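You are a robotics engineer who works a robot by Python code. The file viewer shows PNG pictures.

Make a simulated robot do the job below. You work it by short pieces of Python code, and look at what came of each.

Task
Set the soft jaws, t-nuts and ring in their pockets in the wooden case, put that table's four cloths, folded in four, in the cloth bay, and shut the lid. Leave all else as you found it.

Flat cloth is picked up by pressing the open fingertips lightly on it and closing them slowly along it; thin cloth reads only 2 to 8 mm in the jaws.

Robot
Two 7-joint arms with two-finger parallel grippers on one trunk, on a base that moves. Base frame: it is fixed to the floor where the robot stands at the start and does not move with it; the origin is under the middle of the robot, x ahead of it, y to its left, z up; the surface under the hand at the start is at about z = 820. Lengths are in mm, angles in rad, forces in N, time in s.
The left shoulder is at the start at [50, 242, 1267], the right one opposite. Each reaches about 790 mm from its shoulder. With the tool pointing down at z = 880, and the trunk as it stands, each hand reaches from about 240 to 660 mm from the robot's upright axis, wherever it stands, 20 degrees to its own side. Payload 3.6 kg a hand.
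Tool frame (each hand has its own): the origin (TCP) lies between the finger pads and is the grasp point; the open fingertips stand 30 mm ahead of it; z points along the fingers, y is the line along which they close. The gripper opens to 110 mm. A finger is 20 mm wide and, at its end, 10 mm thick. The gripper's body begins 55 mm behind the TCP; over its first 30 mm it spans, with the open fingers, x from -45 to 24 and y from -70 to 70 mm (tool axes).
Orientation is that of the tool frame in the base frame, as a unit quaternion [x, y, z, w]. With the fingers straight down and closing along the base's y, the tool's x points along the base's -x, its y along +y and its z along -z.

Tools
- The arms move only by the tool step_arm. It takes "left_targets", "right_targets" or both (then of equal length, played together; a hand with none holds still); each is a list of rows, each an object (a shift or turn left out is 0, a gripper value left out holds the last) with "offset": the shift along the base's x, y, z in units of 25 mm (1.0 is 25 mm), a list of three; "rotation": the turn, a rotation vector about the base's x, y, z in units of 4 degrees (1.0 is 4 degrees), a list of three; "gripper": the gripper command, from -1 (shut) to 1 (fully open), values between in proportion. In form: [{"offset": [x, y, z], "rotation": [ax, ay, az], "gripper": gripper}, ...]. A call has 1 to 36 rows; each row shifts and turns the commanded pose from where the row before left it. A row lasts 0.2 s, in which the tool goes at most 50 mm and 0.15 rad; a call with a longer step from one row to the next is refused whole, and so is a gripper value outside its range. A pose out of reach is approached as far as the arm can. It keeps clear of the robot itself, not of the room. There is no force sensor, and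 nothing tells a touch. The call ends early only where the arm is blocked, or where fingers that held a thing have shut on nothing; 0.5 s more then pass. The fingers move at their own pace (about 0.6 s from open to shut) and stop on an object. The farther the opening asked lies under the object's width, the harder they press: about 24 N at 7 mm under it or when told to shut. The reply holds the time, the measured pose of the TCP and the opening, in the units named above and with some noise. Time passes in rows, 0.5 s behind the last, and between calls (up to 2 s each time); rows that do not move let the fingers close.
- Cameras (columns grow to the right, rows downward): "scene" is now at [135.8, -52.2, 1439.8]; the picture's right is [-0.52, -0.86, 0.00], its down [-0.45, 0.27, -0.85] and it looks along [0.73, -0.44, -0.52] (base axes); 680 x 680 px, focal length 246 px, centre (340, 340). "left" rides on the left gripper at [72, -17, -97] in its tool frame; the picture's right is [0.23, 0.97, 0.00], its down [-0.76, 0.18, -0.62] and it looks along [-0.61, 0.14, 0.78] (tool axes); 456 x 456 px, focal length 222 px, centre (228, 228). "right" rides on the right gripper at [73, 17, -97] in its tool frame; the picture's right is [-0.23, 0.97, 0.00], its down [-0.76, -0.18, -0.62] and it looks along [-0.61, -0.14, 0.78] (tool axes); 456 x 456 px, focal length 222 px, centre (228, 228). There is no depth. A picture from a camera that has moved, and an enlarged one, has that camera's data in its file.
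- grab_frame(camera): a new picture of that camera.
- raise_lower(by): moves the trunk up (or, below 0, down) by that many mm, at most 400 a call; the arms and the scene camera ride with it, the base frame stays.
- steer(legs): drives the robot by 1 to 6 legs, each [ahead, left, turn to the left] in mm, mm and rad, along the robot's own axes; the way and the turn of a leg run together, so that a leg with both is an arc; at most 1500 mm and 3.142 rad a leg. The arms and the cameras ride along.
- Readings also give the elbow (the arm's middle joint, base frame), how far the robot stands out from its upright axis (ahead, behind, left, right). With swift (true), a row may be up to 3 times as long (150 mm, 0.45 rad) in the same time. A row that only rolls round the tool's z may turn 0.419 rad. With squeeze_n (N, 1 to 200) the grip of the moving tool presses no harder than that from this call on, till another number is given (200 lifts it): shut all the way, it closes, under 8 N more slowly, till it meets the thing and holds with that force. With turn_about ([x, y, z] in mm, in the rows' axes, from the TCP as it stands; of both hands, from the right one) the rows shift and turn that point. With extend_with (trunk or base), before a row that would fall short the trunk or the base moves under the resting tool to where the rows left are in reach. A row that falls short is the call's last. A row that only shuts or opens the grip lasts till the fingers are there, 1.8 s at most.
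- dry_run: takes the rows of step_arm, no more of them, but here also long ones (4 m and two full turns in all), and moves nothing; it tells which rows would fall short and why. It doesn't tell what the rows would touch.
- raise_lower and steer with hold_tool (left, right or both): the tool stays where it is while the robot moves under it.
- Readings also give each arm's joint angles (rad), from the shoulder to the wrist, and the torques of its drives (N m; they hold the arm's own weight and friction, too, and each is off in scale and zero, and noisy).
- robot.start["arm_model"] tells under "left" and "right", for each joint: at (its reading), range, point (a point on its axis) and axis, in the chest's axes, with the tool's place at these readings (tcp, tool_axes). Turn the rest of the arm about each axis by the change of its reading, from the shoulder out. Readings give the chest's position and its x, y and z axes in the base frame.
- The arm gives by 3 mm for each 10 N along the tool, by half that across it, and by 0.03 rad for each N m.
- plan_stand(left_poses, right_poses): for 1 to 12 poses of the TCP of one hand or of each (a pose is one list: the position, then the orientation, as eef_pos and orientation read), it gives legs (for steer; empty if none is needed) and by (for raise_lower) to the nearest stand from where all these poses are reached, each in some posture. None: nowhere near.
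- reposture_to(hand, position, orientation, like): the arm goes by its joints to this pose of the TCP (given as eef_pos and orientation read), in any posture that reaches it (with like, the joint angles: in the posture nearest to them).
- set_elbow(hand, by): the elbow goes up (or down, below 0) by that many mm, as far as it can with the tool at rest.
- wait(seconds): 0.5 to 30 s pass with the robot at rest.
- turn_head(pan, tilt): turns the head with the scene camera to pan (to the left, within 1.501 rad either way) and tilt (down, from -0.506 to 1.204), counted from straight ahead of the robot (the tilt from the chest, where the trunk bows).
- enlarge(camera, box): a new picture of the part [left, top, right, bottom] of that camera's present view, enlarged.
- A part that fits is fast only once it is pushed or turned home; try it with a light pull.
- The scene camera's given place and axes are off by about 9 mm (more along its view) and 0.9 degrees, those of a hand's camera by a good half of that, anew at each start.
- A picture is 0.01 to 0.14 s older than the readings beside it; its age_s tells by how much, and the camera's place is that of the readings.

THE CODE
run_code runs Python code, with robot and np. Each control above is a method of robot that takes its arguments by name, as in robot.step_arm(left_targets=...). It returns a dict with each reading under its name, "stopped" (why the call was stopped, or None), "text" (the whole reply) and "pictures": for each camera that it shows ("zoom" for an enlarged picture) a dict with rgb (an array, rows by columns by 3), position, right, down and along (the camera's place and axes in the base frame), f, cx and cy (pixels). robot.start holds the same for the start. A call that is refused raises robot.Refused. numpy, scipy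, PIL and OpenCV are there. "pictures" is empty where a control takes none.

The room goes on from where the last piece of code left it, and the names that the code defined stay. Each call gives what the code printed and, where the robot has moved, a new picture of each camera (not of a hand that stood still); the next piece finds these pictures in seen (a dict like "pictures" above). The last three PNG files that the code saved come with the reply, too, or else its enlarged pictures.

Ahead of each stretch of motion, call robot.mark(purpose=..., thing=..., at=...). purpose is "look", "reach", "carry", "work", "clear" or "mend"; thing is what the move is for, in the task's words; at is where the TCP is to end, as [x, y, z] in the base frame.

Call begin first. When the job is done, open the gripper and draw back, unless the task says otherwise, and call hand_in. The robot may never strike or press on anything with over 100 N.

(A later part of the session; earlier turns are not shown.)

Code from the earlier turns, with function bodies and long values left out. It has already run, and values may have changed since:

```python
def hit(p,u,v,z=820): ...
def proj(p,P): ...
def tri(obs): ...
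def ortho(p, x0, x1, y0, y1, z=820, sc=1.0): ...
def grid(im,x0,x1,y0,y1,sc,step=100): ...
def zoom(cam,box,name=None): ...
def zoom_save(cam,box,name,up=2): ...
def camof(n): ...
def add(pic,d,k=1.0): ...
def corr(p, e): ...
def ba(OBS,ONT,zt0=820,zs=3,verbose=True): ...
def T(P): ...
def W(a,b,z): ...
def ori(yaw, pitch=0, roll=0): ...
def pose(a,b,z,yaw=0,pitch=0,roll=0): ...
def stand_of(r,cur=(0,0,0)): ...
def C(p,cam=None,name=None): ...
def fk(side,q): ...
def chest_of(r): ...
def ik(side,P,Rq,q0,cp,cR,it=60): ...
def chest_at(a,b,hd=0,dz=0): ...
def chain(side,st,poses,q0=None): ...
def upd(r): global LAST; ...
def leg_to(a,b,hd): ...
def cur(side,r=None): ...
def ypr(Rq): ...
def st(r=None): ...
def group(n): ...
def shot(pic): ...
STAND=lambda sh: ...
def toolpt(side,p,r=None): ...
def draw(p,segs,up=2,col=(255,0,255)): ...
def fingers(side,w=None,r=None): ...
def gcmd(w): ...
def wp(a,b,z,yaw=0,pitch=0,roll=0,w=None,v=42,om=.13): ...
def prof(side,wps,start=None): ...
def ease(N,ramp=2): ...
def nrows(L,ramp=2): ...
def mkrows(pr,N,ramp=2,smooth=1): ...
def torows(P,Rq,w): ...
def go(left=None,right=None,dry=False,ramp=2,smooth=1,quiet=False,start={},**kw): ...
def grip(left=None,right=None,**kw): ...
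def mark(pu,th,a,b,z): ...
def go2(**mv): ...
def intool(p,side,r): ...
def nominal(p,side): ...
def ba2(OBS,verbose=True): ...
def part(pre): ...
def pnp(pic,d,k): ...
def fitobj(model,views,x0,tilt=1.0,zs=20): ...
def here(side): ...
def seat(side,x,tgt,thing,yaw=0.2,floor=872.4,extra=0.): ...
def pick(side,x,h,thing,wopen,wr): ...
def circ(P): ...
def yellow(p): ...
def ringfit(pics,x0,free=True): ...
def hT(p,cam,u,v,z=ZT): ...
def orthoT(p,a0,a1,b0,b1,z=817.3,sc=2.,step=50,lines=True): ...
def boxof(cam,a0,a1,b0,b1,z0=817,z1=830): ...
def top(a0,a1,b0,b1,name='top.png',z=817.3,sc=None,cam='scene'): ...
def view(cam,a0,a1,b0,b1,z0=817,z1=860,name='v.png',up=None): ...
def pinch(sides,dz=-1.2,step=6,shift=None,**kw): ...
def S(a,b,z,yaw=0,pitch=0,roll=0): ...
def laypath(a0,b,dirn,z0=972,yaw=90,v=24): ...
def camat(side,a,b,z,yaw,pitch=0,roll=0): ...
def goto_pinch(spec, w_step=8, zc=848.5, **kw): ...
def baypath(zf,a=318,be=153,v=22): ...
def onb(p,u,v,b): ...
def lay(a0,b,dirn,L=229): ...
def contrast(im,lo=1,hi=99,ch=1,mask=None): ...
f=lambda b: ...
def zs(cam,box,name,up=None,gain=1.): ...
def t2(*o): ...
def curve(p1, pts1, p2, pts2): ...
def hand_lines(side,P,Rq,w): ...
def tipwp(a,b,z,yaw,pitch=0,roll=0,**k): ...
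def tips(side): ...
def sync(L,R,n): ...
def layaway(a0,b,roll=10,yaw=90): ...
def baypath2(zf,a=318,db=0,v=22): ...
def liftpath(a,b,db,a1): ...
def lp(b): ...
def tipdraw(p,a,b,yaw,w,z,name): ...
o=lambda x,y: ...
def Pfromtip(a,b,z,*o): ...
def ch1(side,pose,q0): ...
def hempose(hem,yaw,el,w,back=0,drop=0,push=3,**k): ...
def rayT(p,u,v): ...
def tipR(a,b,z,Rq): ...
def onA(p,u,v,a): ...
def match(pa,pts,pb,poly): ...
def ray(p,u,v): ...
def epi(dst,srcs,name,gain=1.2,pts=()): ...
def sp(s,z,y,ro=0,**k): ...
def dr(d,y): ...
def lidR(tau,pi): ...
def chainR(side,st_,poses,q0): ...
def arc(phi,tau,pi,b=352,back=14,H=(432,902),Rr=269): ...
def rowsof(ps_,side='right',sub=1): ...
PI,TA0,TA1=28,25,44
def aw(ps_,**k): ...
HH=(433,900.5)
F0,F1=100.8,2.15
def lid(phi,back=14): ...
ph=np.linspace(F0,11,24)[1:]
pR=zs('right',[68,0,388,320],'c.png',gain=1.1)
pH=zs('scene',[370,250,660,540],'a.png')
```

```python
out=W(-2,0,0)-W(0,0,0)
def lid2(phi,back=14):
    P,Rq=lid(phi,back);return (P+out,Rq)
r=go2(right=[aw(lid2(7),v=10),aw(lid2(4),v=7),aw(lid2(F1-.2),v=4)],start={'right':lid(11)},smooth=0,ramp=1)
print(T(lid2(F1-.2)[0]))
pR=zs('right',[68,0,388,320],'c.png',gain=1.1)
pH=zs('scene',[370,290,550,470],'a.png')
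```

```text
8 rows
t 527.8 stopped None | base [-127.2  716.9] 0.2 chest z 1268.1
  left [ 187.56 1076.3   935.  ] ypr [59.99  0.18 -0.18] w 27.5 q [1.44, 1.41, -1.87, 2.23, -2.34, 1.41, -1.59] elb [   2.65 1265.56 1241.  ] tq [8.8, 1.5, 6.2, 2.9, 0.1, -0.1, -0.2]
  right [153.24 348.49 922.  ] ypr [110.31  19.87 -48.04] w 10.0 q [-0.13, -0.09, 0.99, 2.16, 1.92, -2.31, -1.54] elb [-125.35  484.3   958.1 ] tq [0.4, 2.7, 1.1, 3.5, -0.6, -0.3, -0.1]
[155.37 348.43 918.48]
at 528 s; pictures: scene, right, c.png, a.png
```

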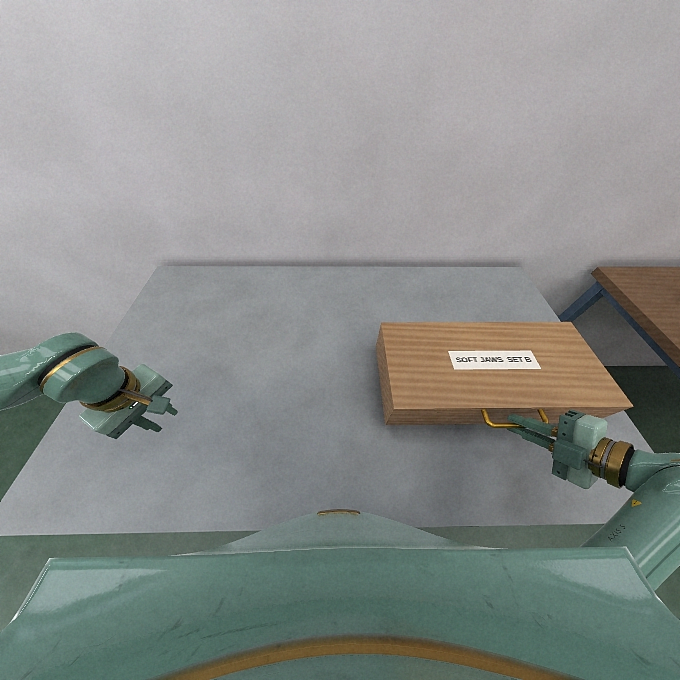

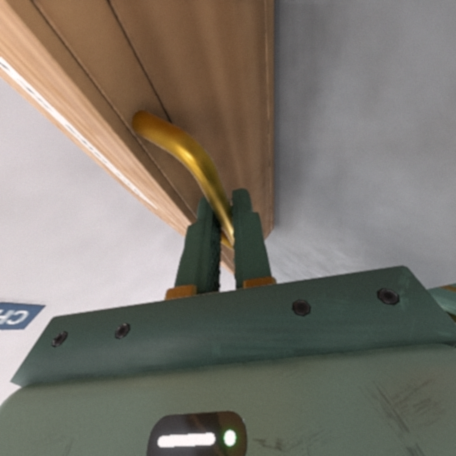

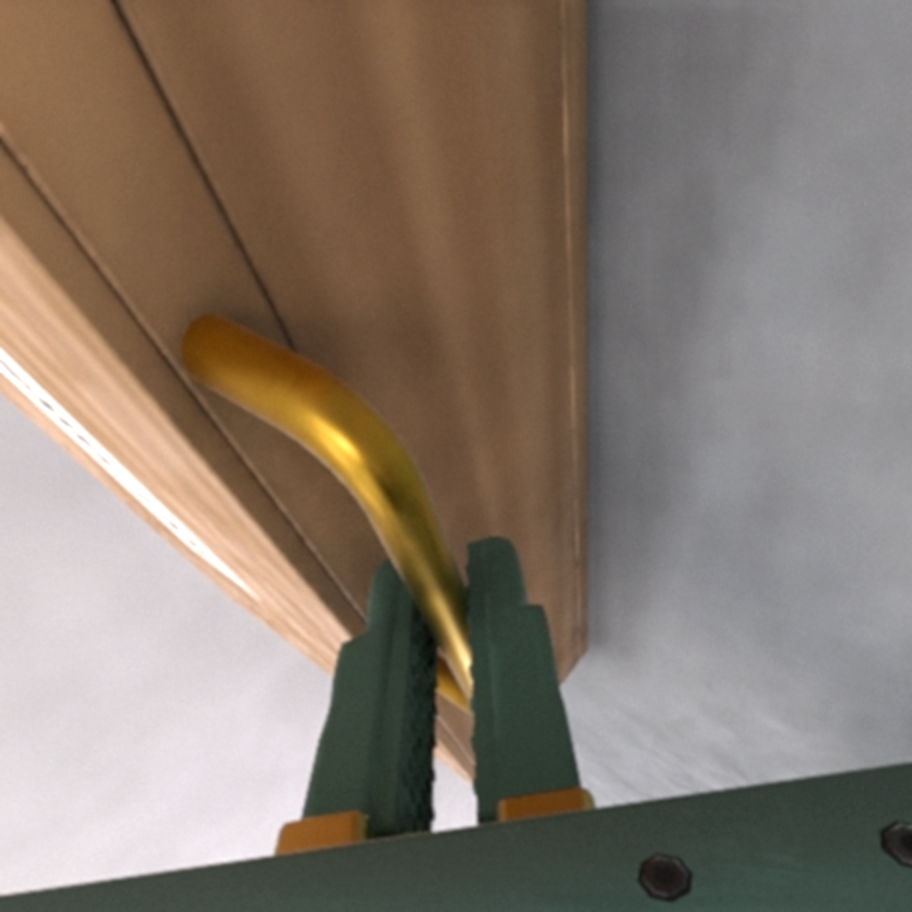

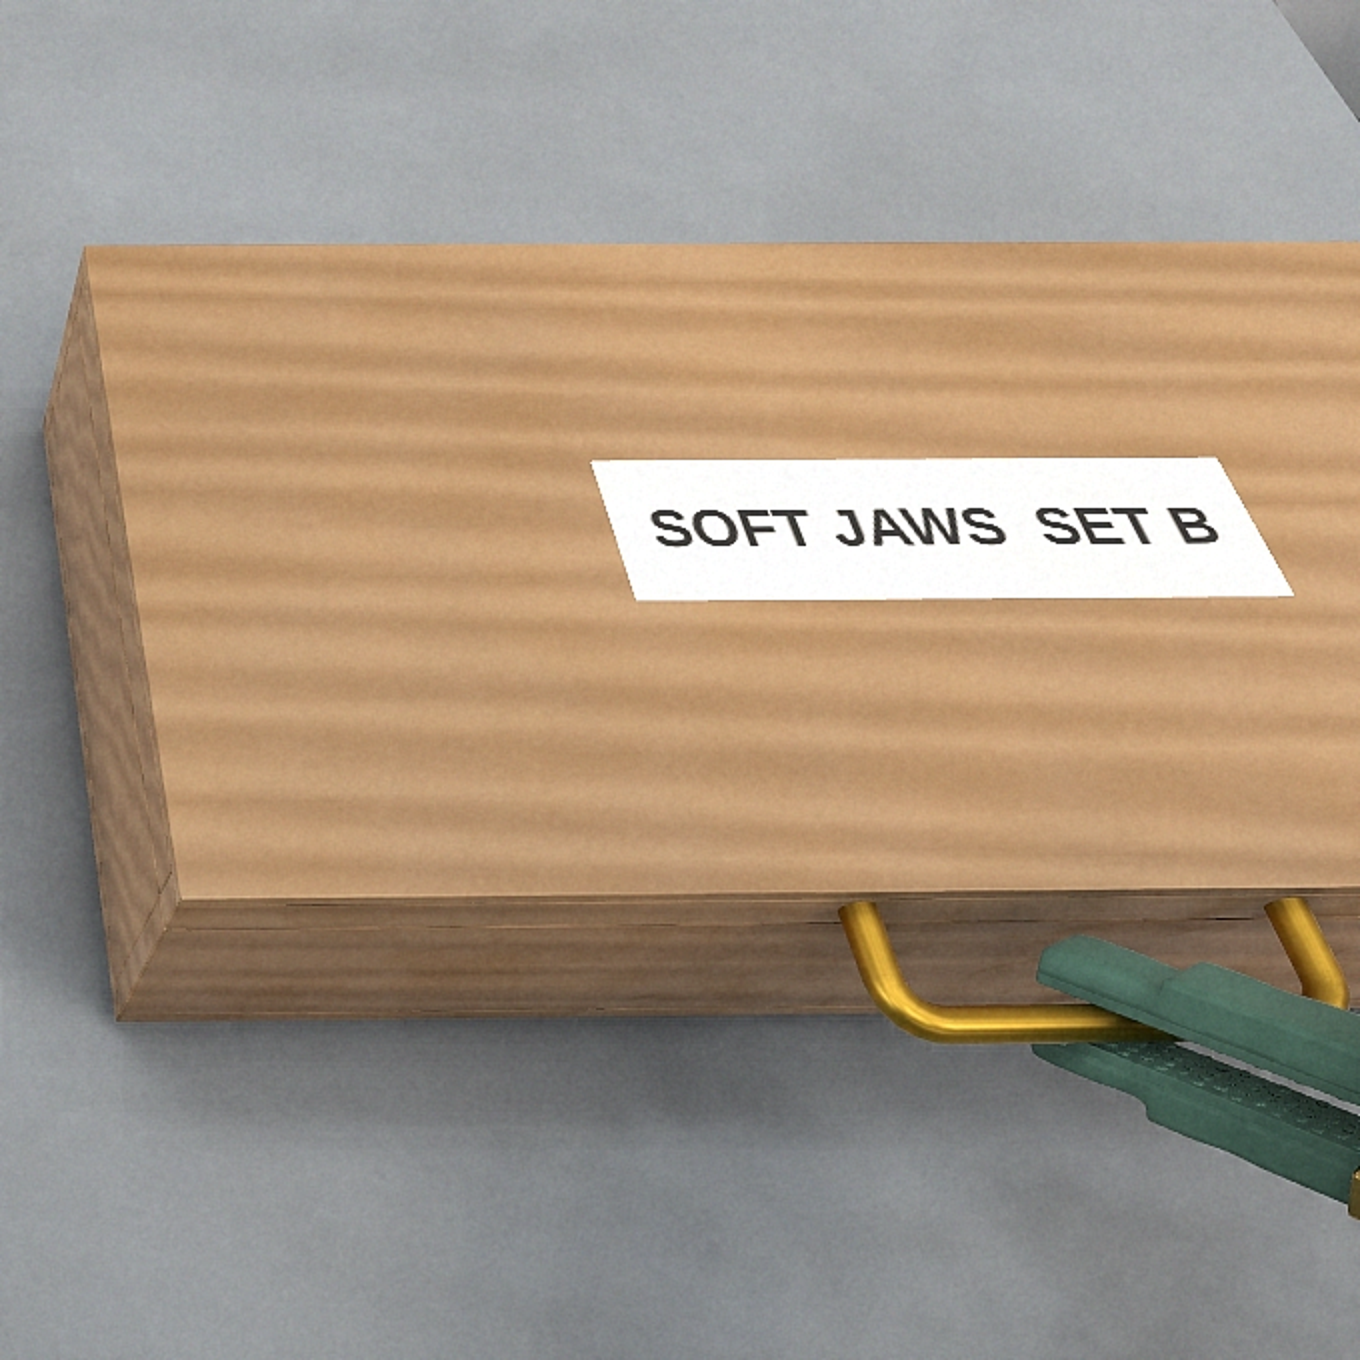

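```python
end=lid2(F1,125)
mark('clear','lid',*T(end[0]))
grip(right=23,squeeze_n=200)
P,Rq=cur('left')
r=go2(right=[aw(lid2(F1,52),w=24,v=16),aw(end,w=80,v=24)],start={'right':lid2(F1-.2)})
pH=zs('scene',[360,250,660,550],'a.png')
pR=zs('right',[0,0,456,456],'c.png')
p=top(100,500,40,680,'b.png',z=923)
```

```text
grip 27.5 23.0 None
8 rows
t 530.7 stopped None | base [-127.11  716.94] 0.2 chest z 1267.7
  left [ 188.58 1075.43  935.1 ] ypr [59.99  0.18 -0.18] w 27.5 q [1.44, 1.41, -1.87, 2.24, -2.34, 1.41, -1.59] elb [   2.65 1265.56 1241.  ] tq [9.5, 2.2, 6.4, 3.3, 0.1, -0.1, -0.3]
  right [ 86.23 295.87 990.5 ] ypr [110.58  19.8  -47.65] w 80.0 q [-0.4, 0.16, 1.15, 2.23, 2.31, -2.26, -1.4] elb [-204.57  404.05  991.9 ] tq [-0.6, 5.7, 3.1, 4.0, 0.5, 0.6, -0.0]
at 531 s; pictures: scene, right, a.png, c.png, b.png
```

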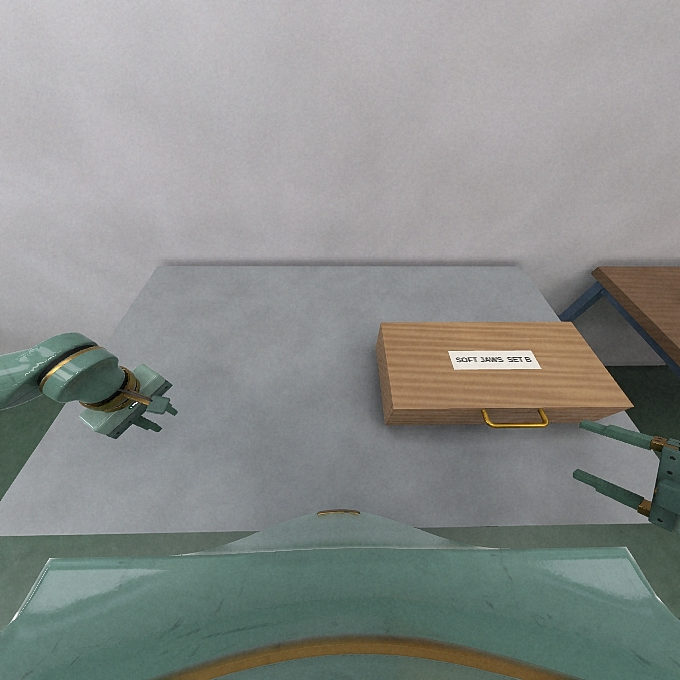

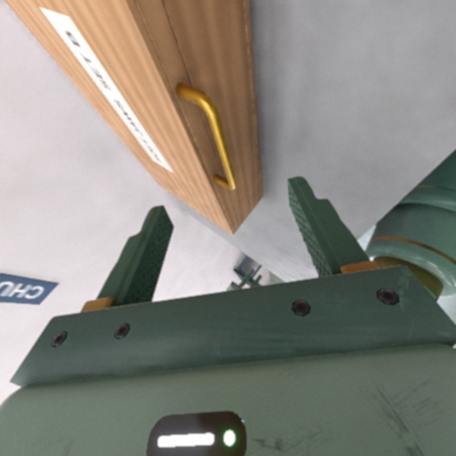

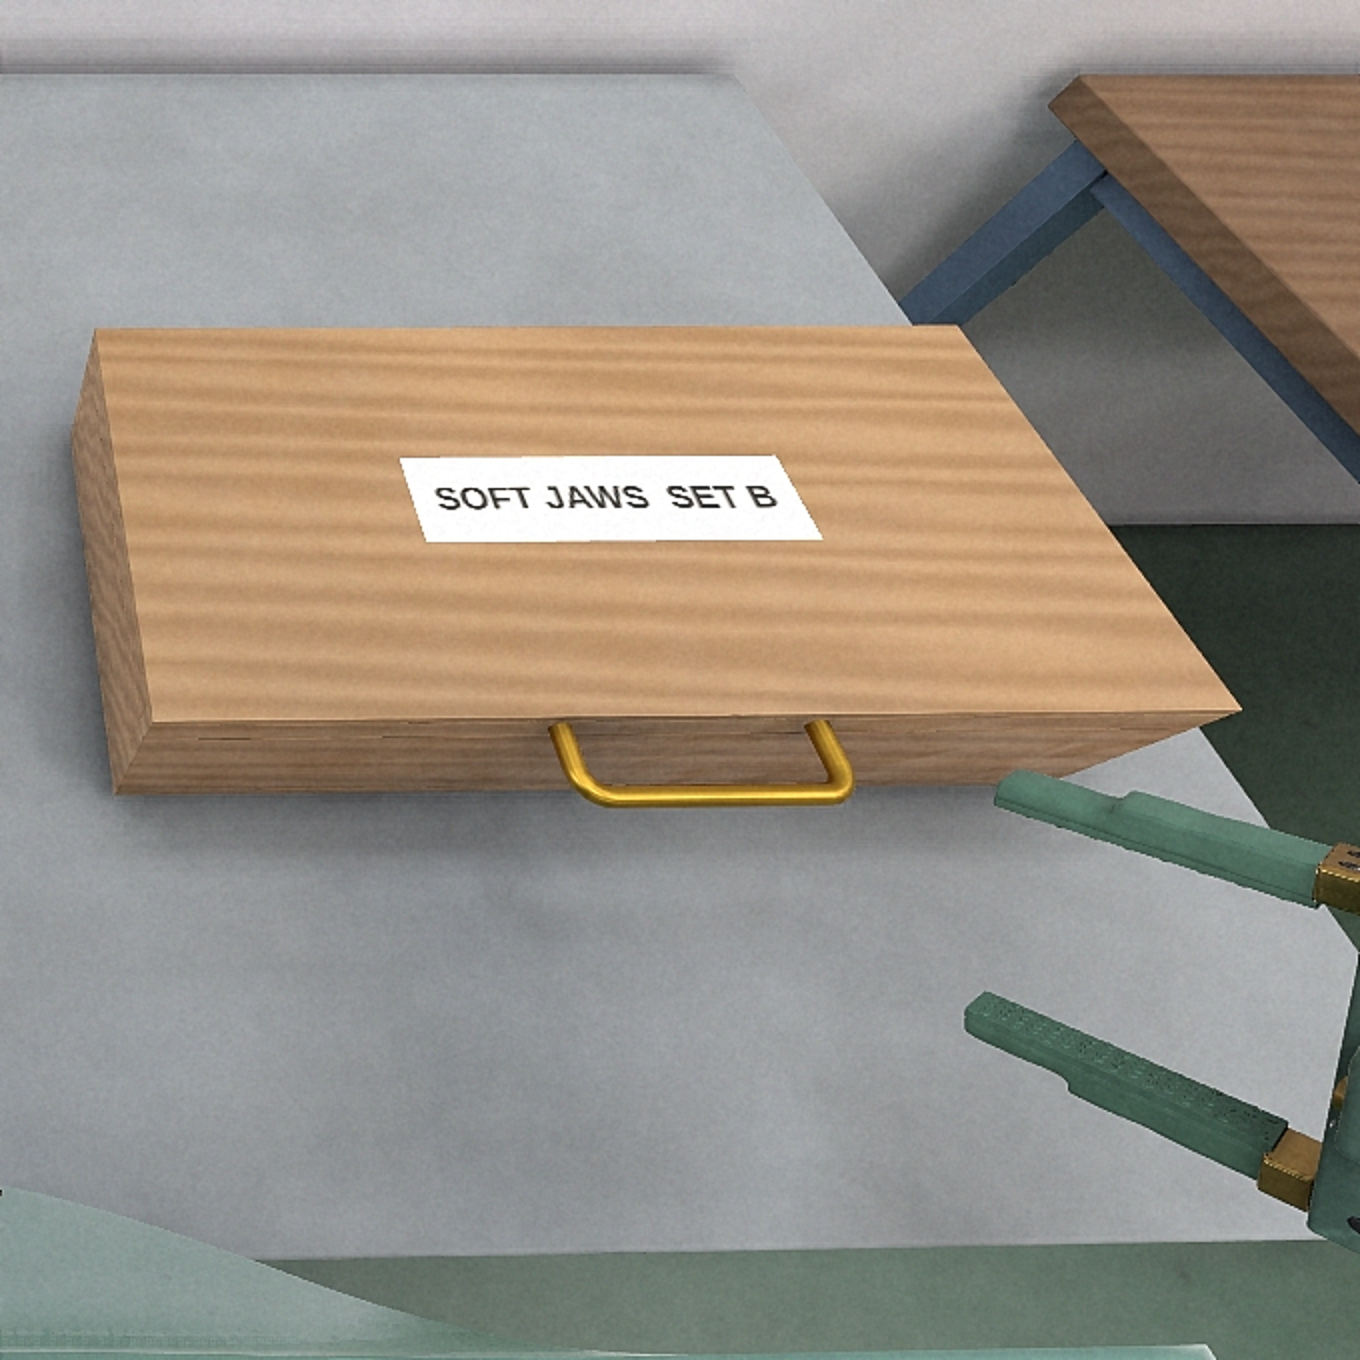

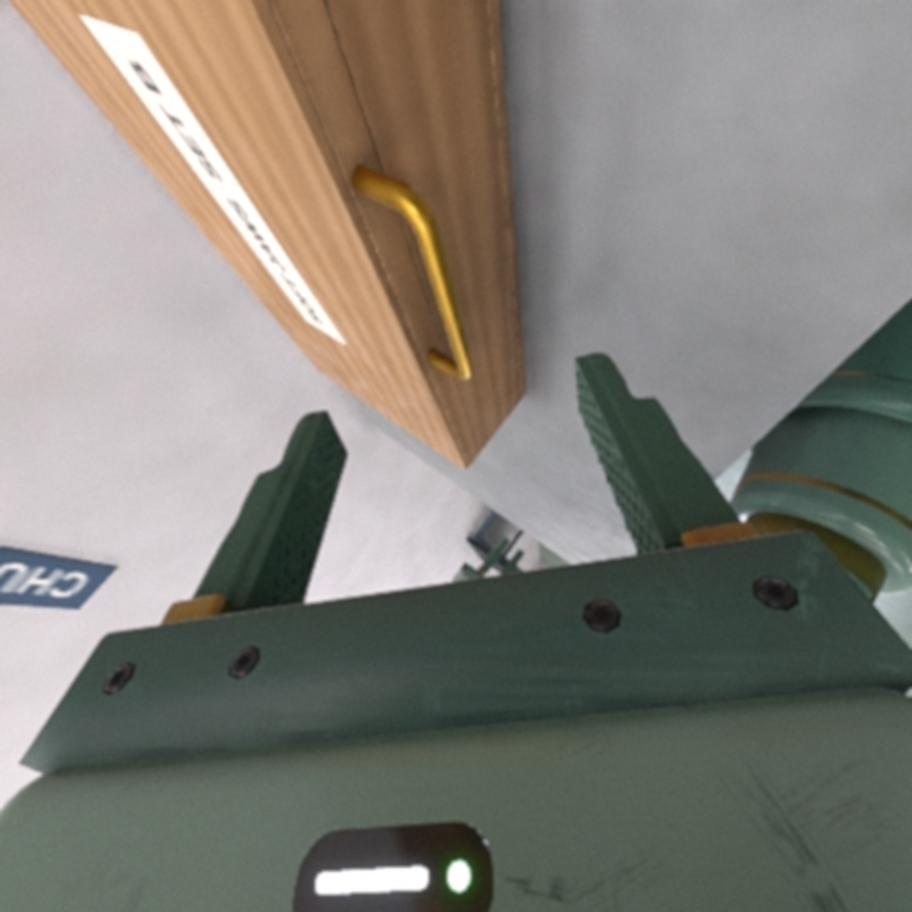

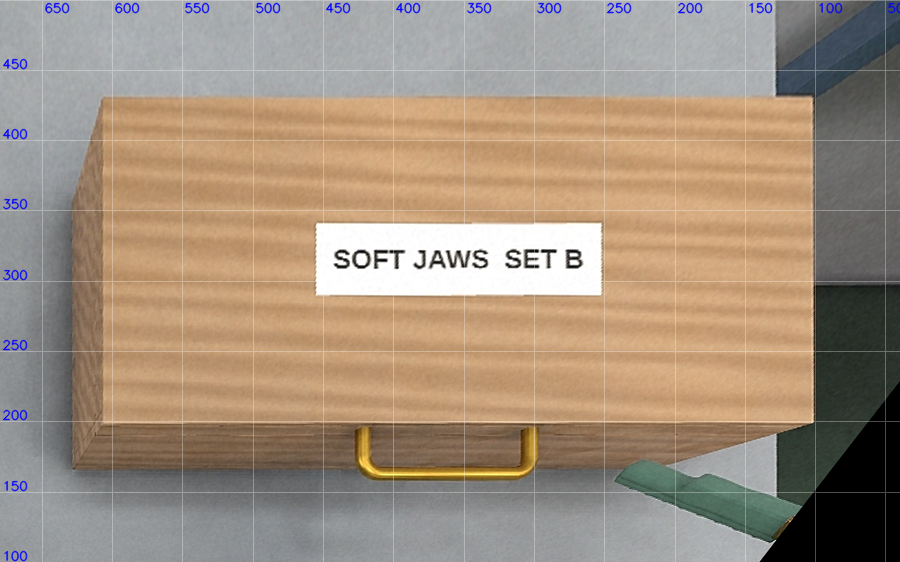

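Request:
hand_in()

```text
Handed in.
```

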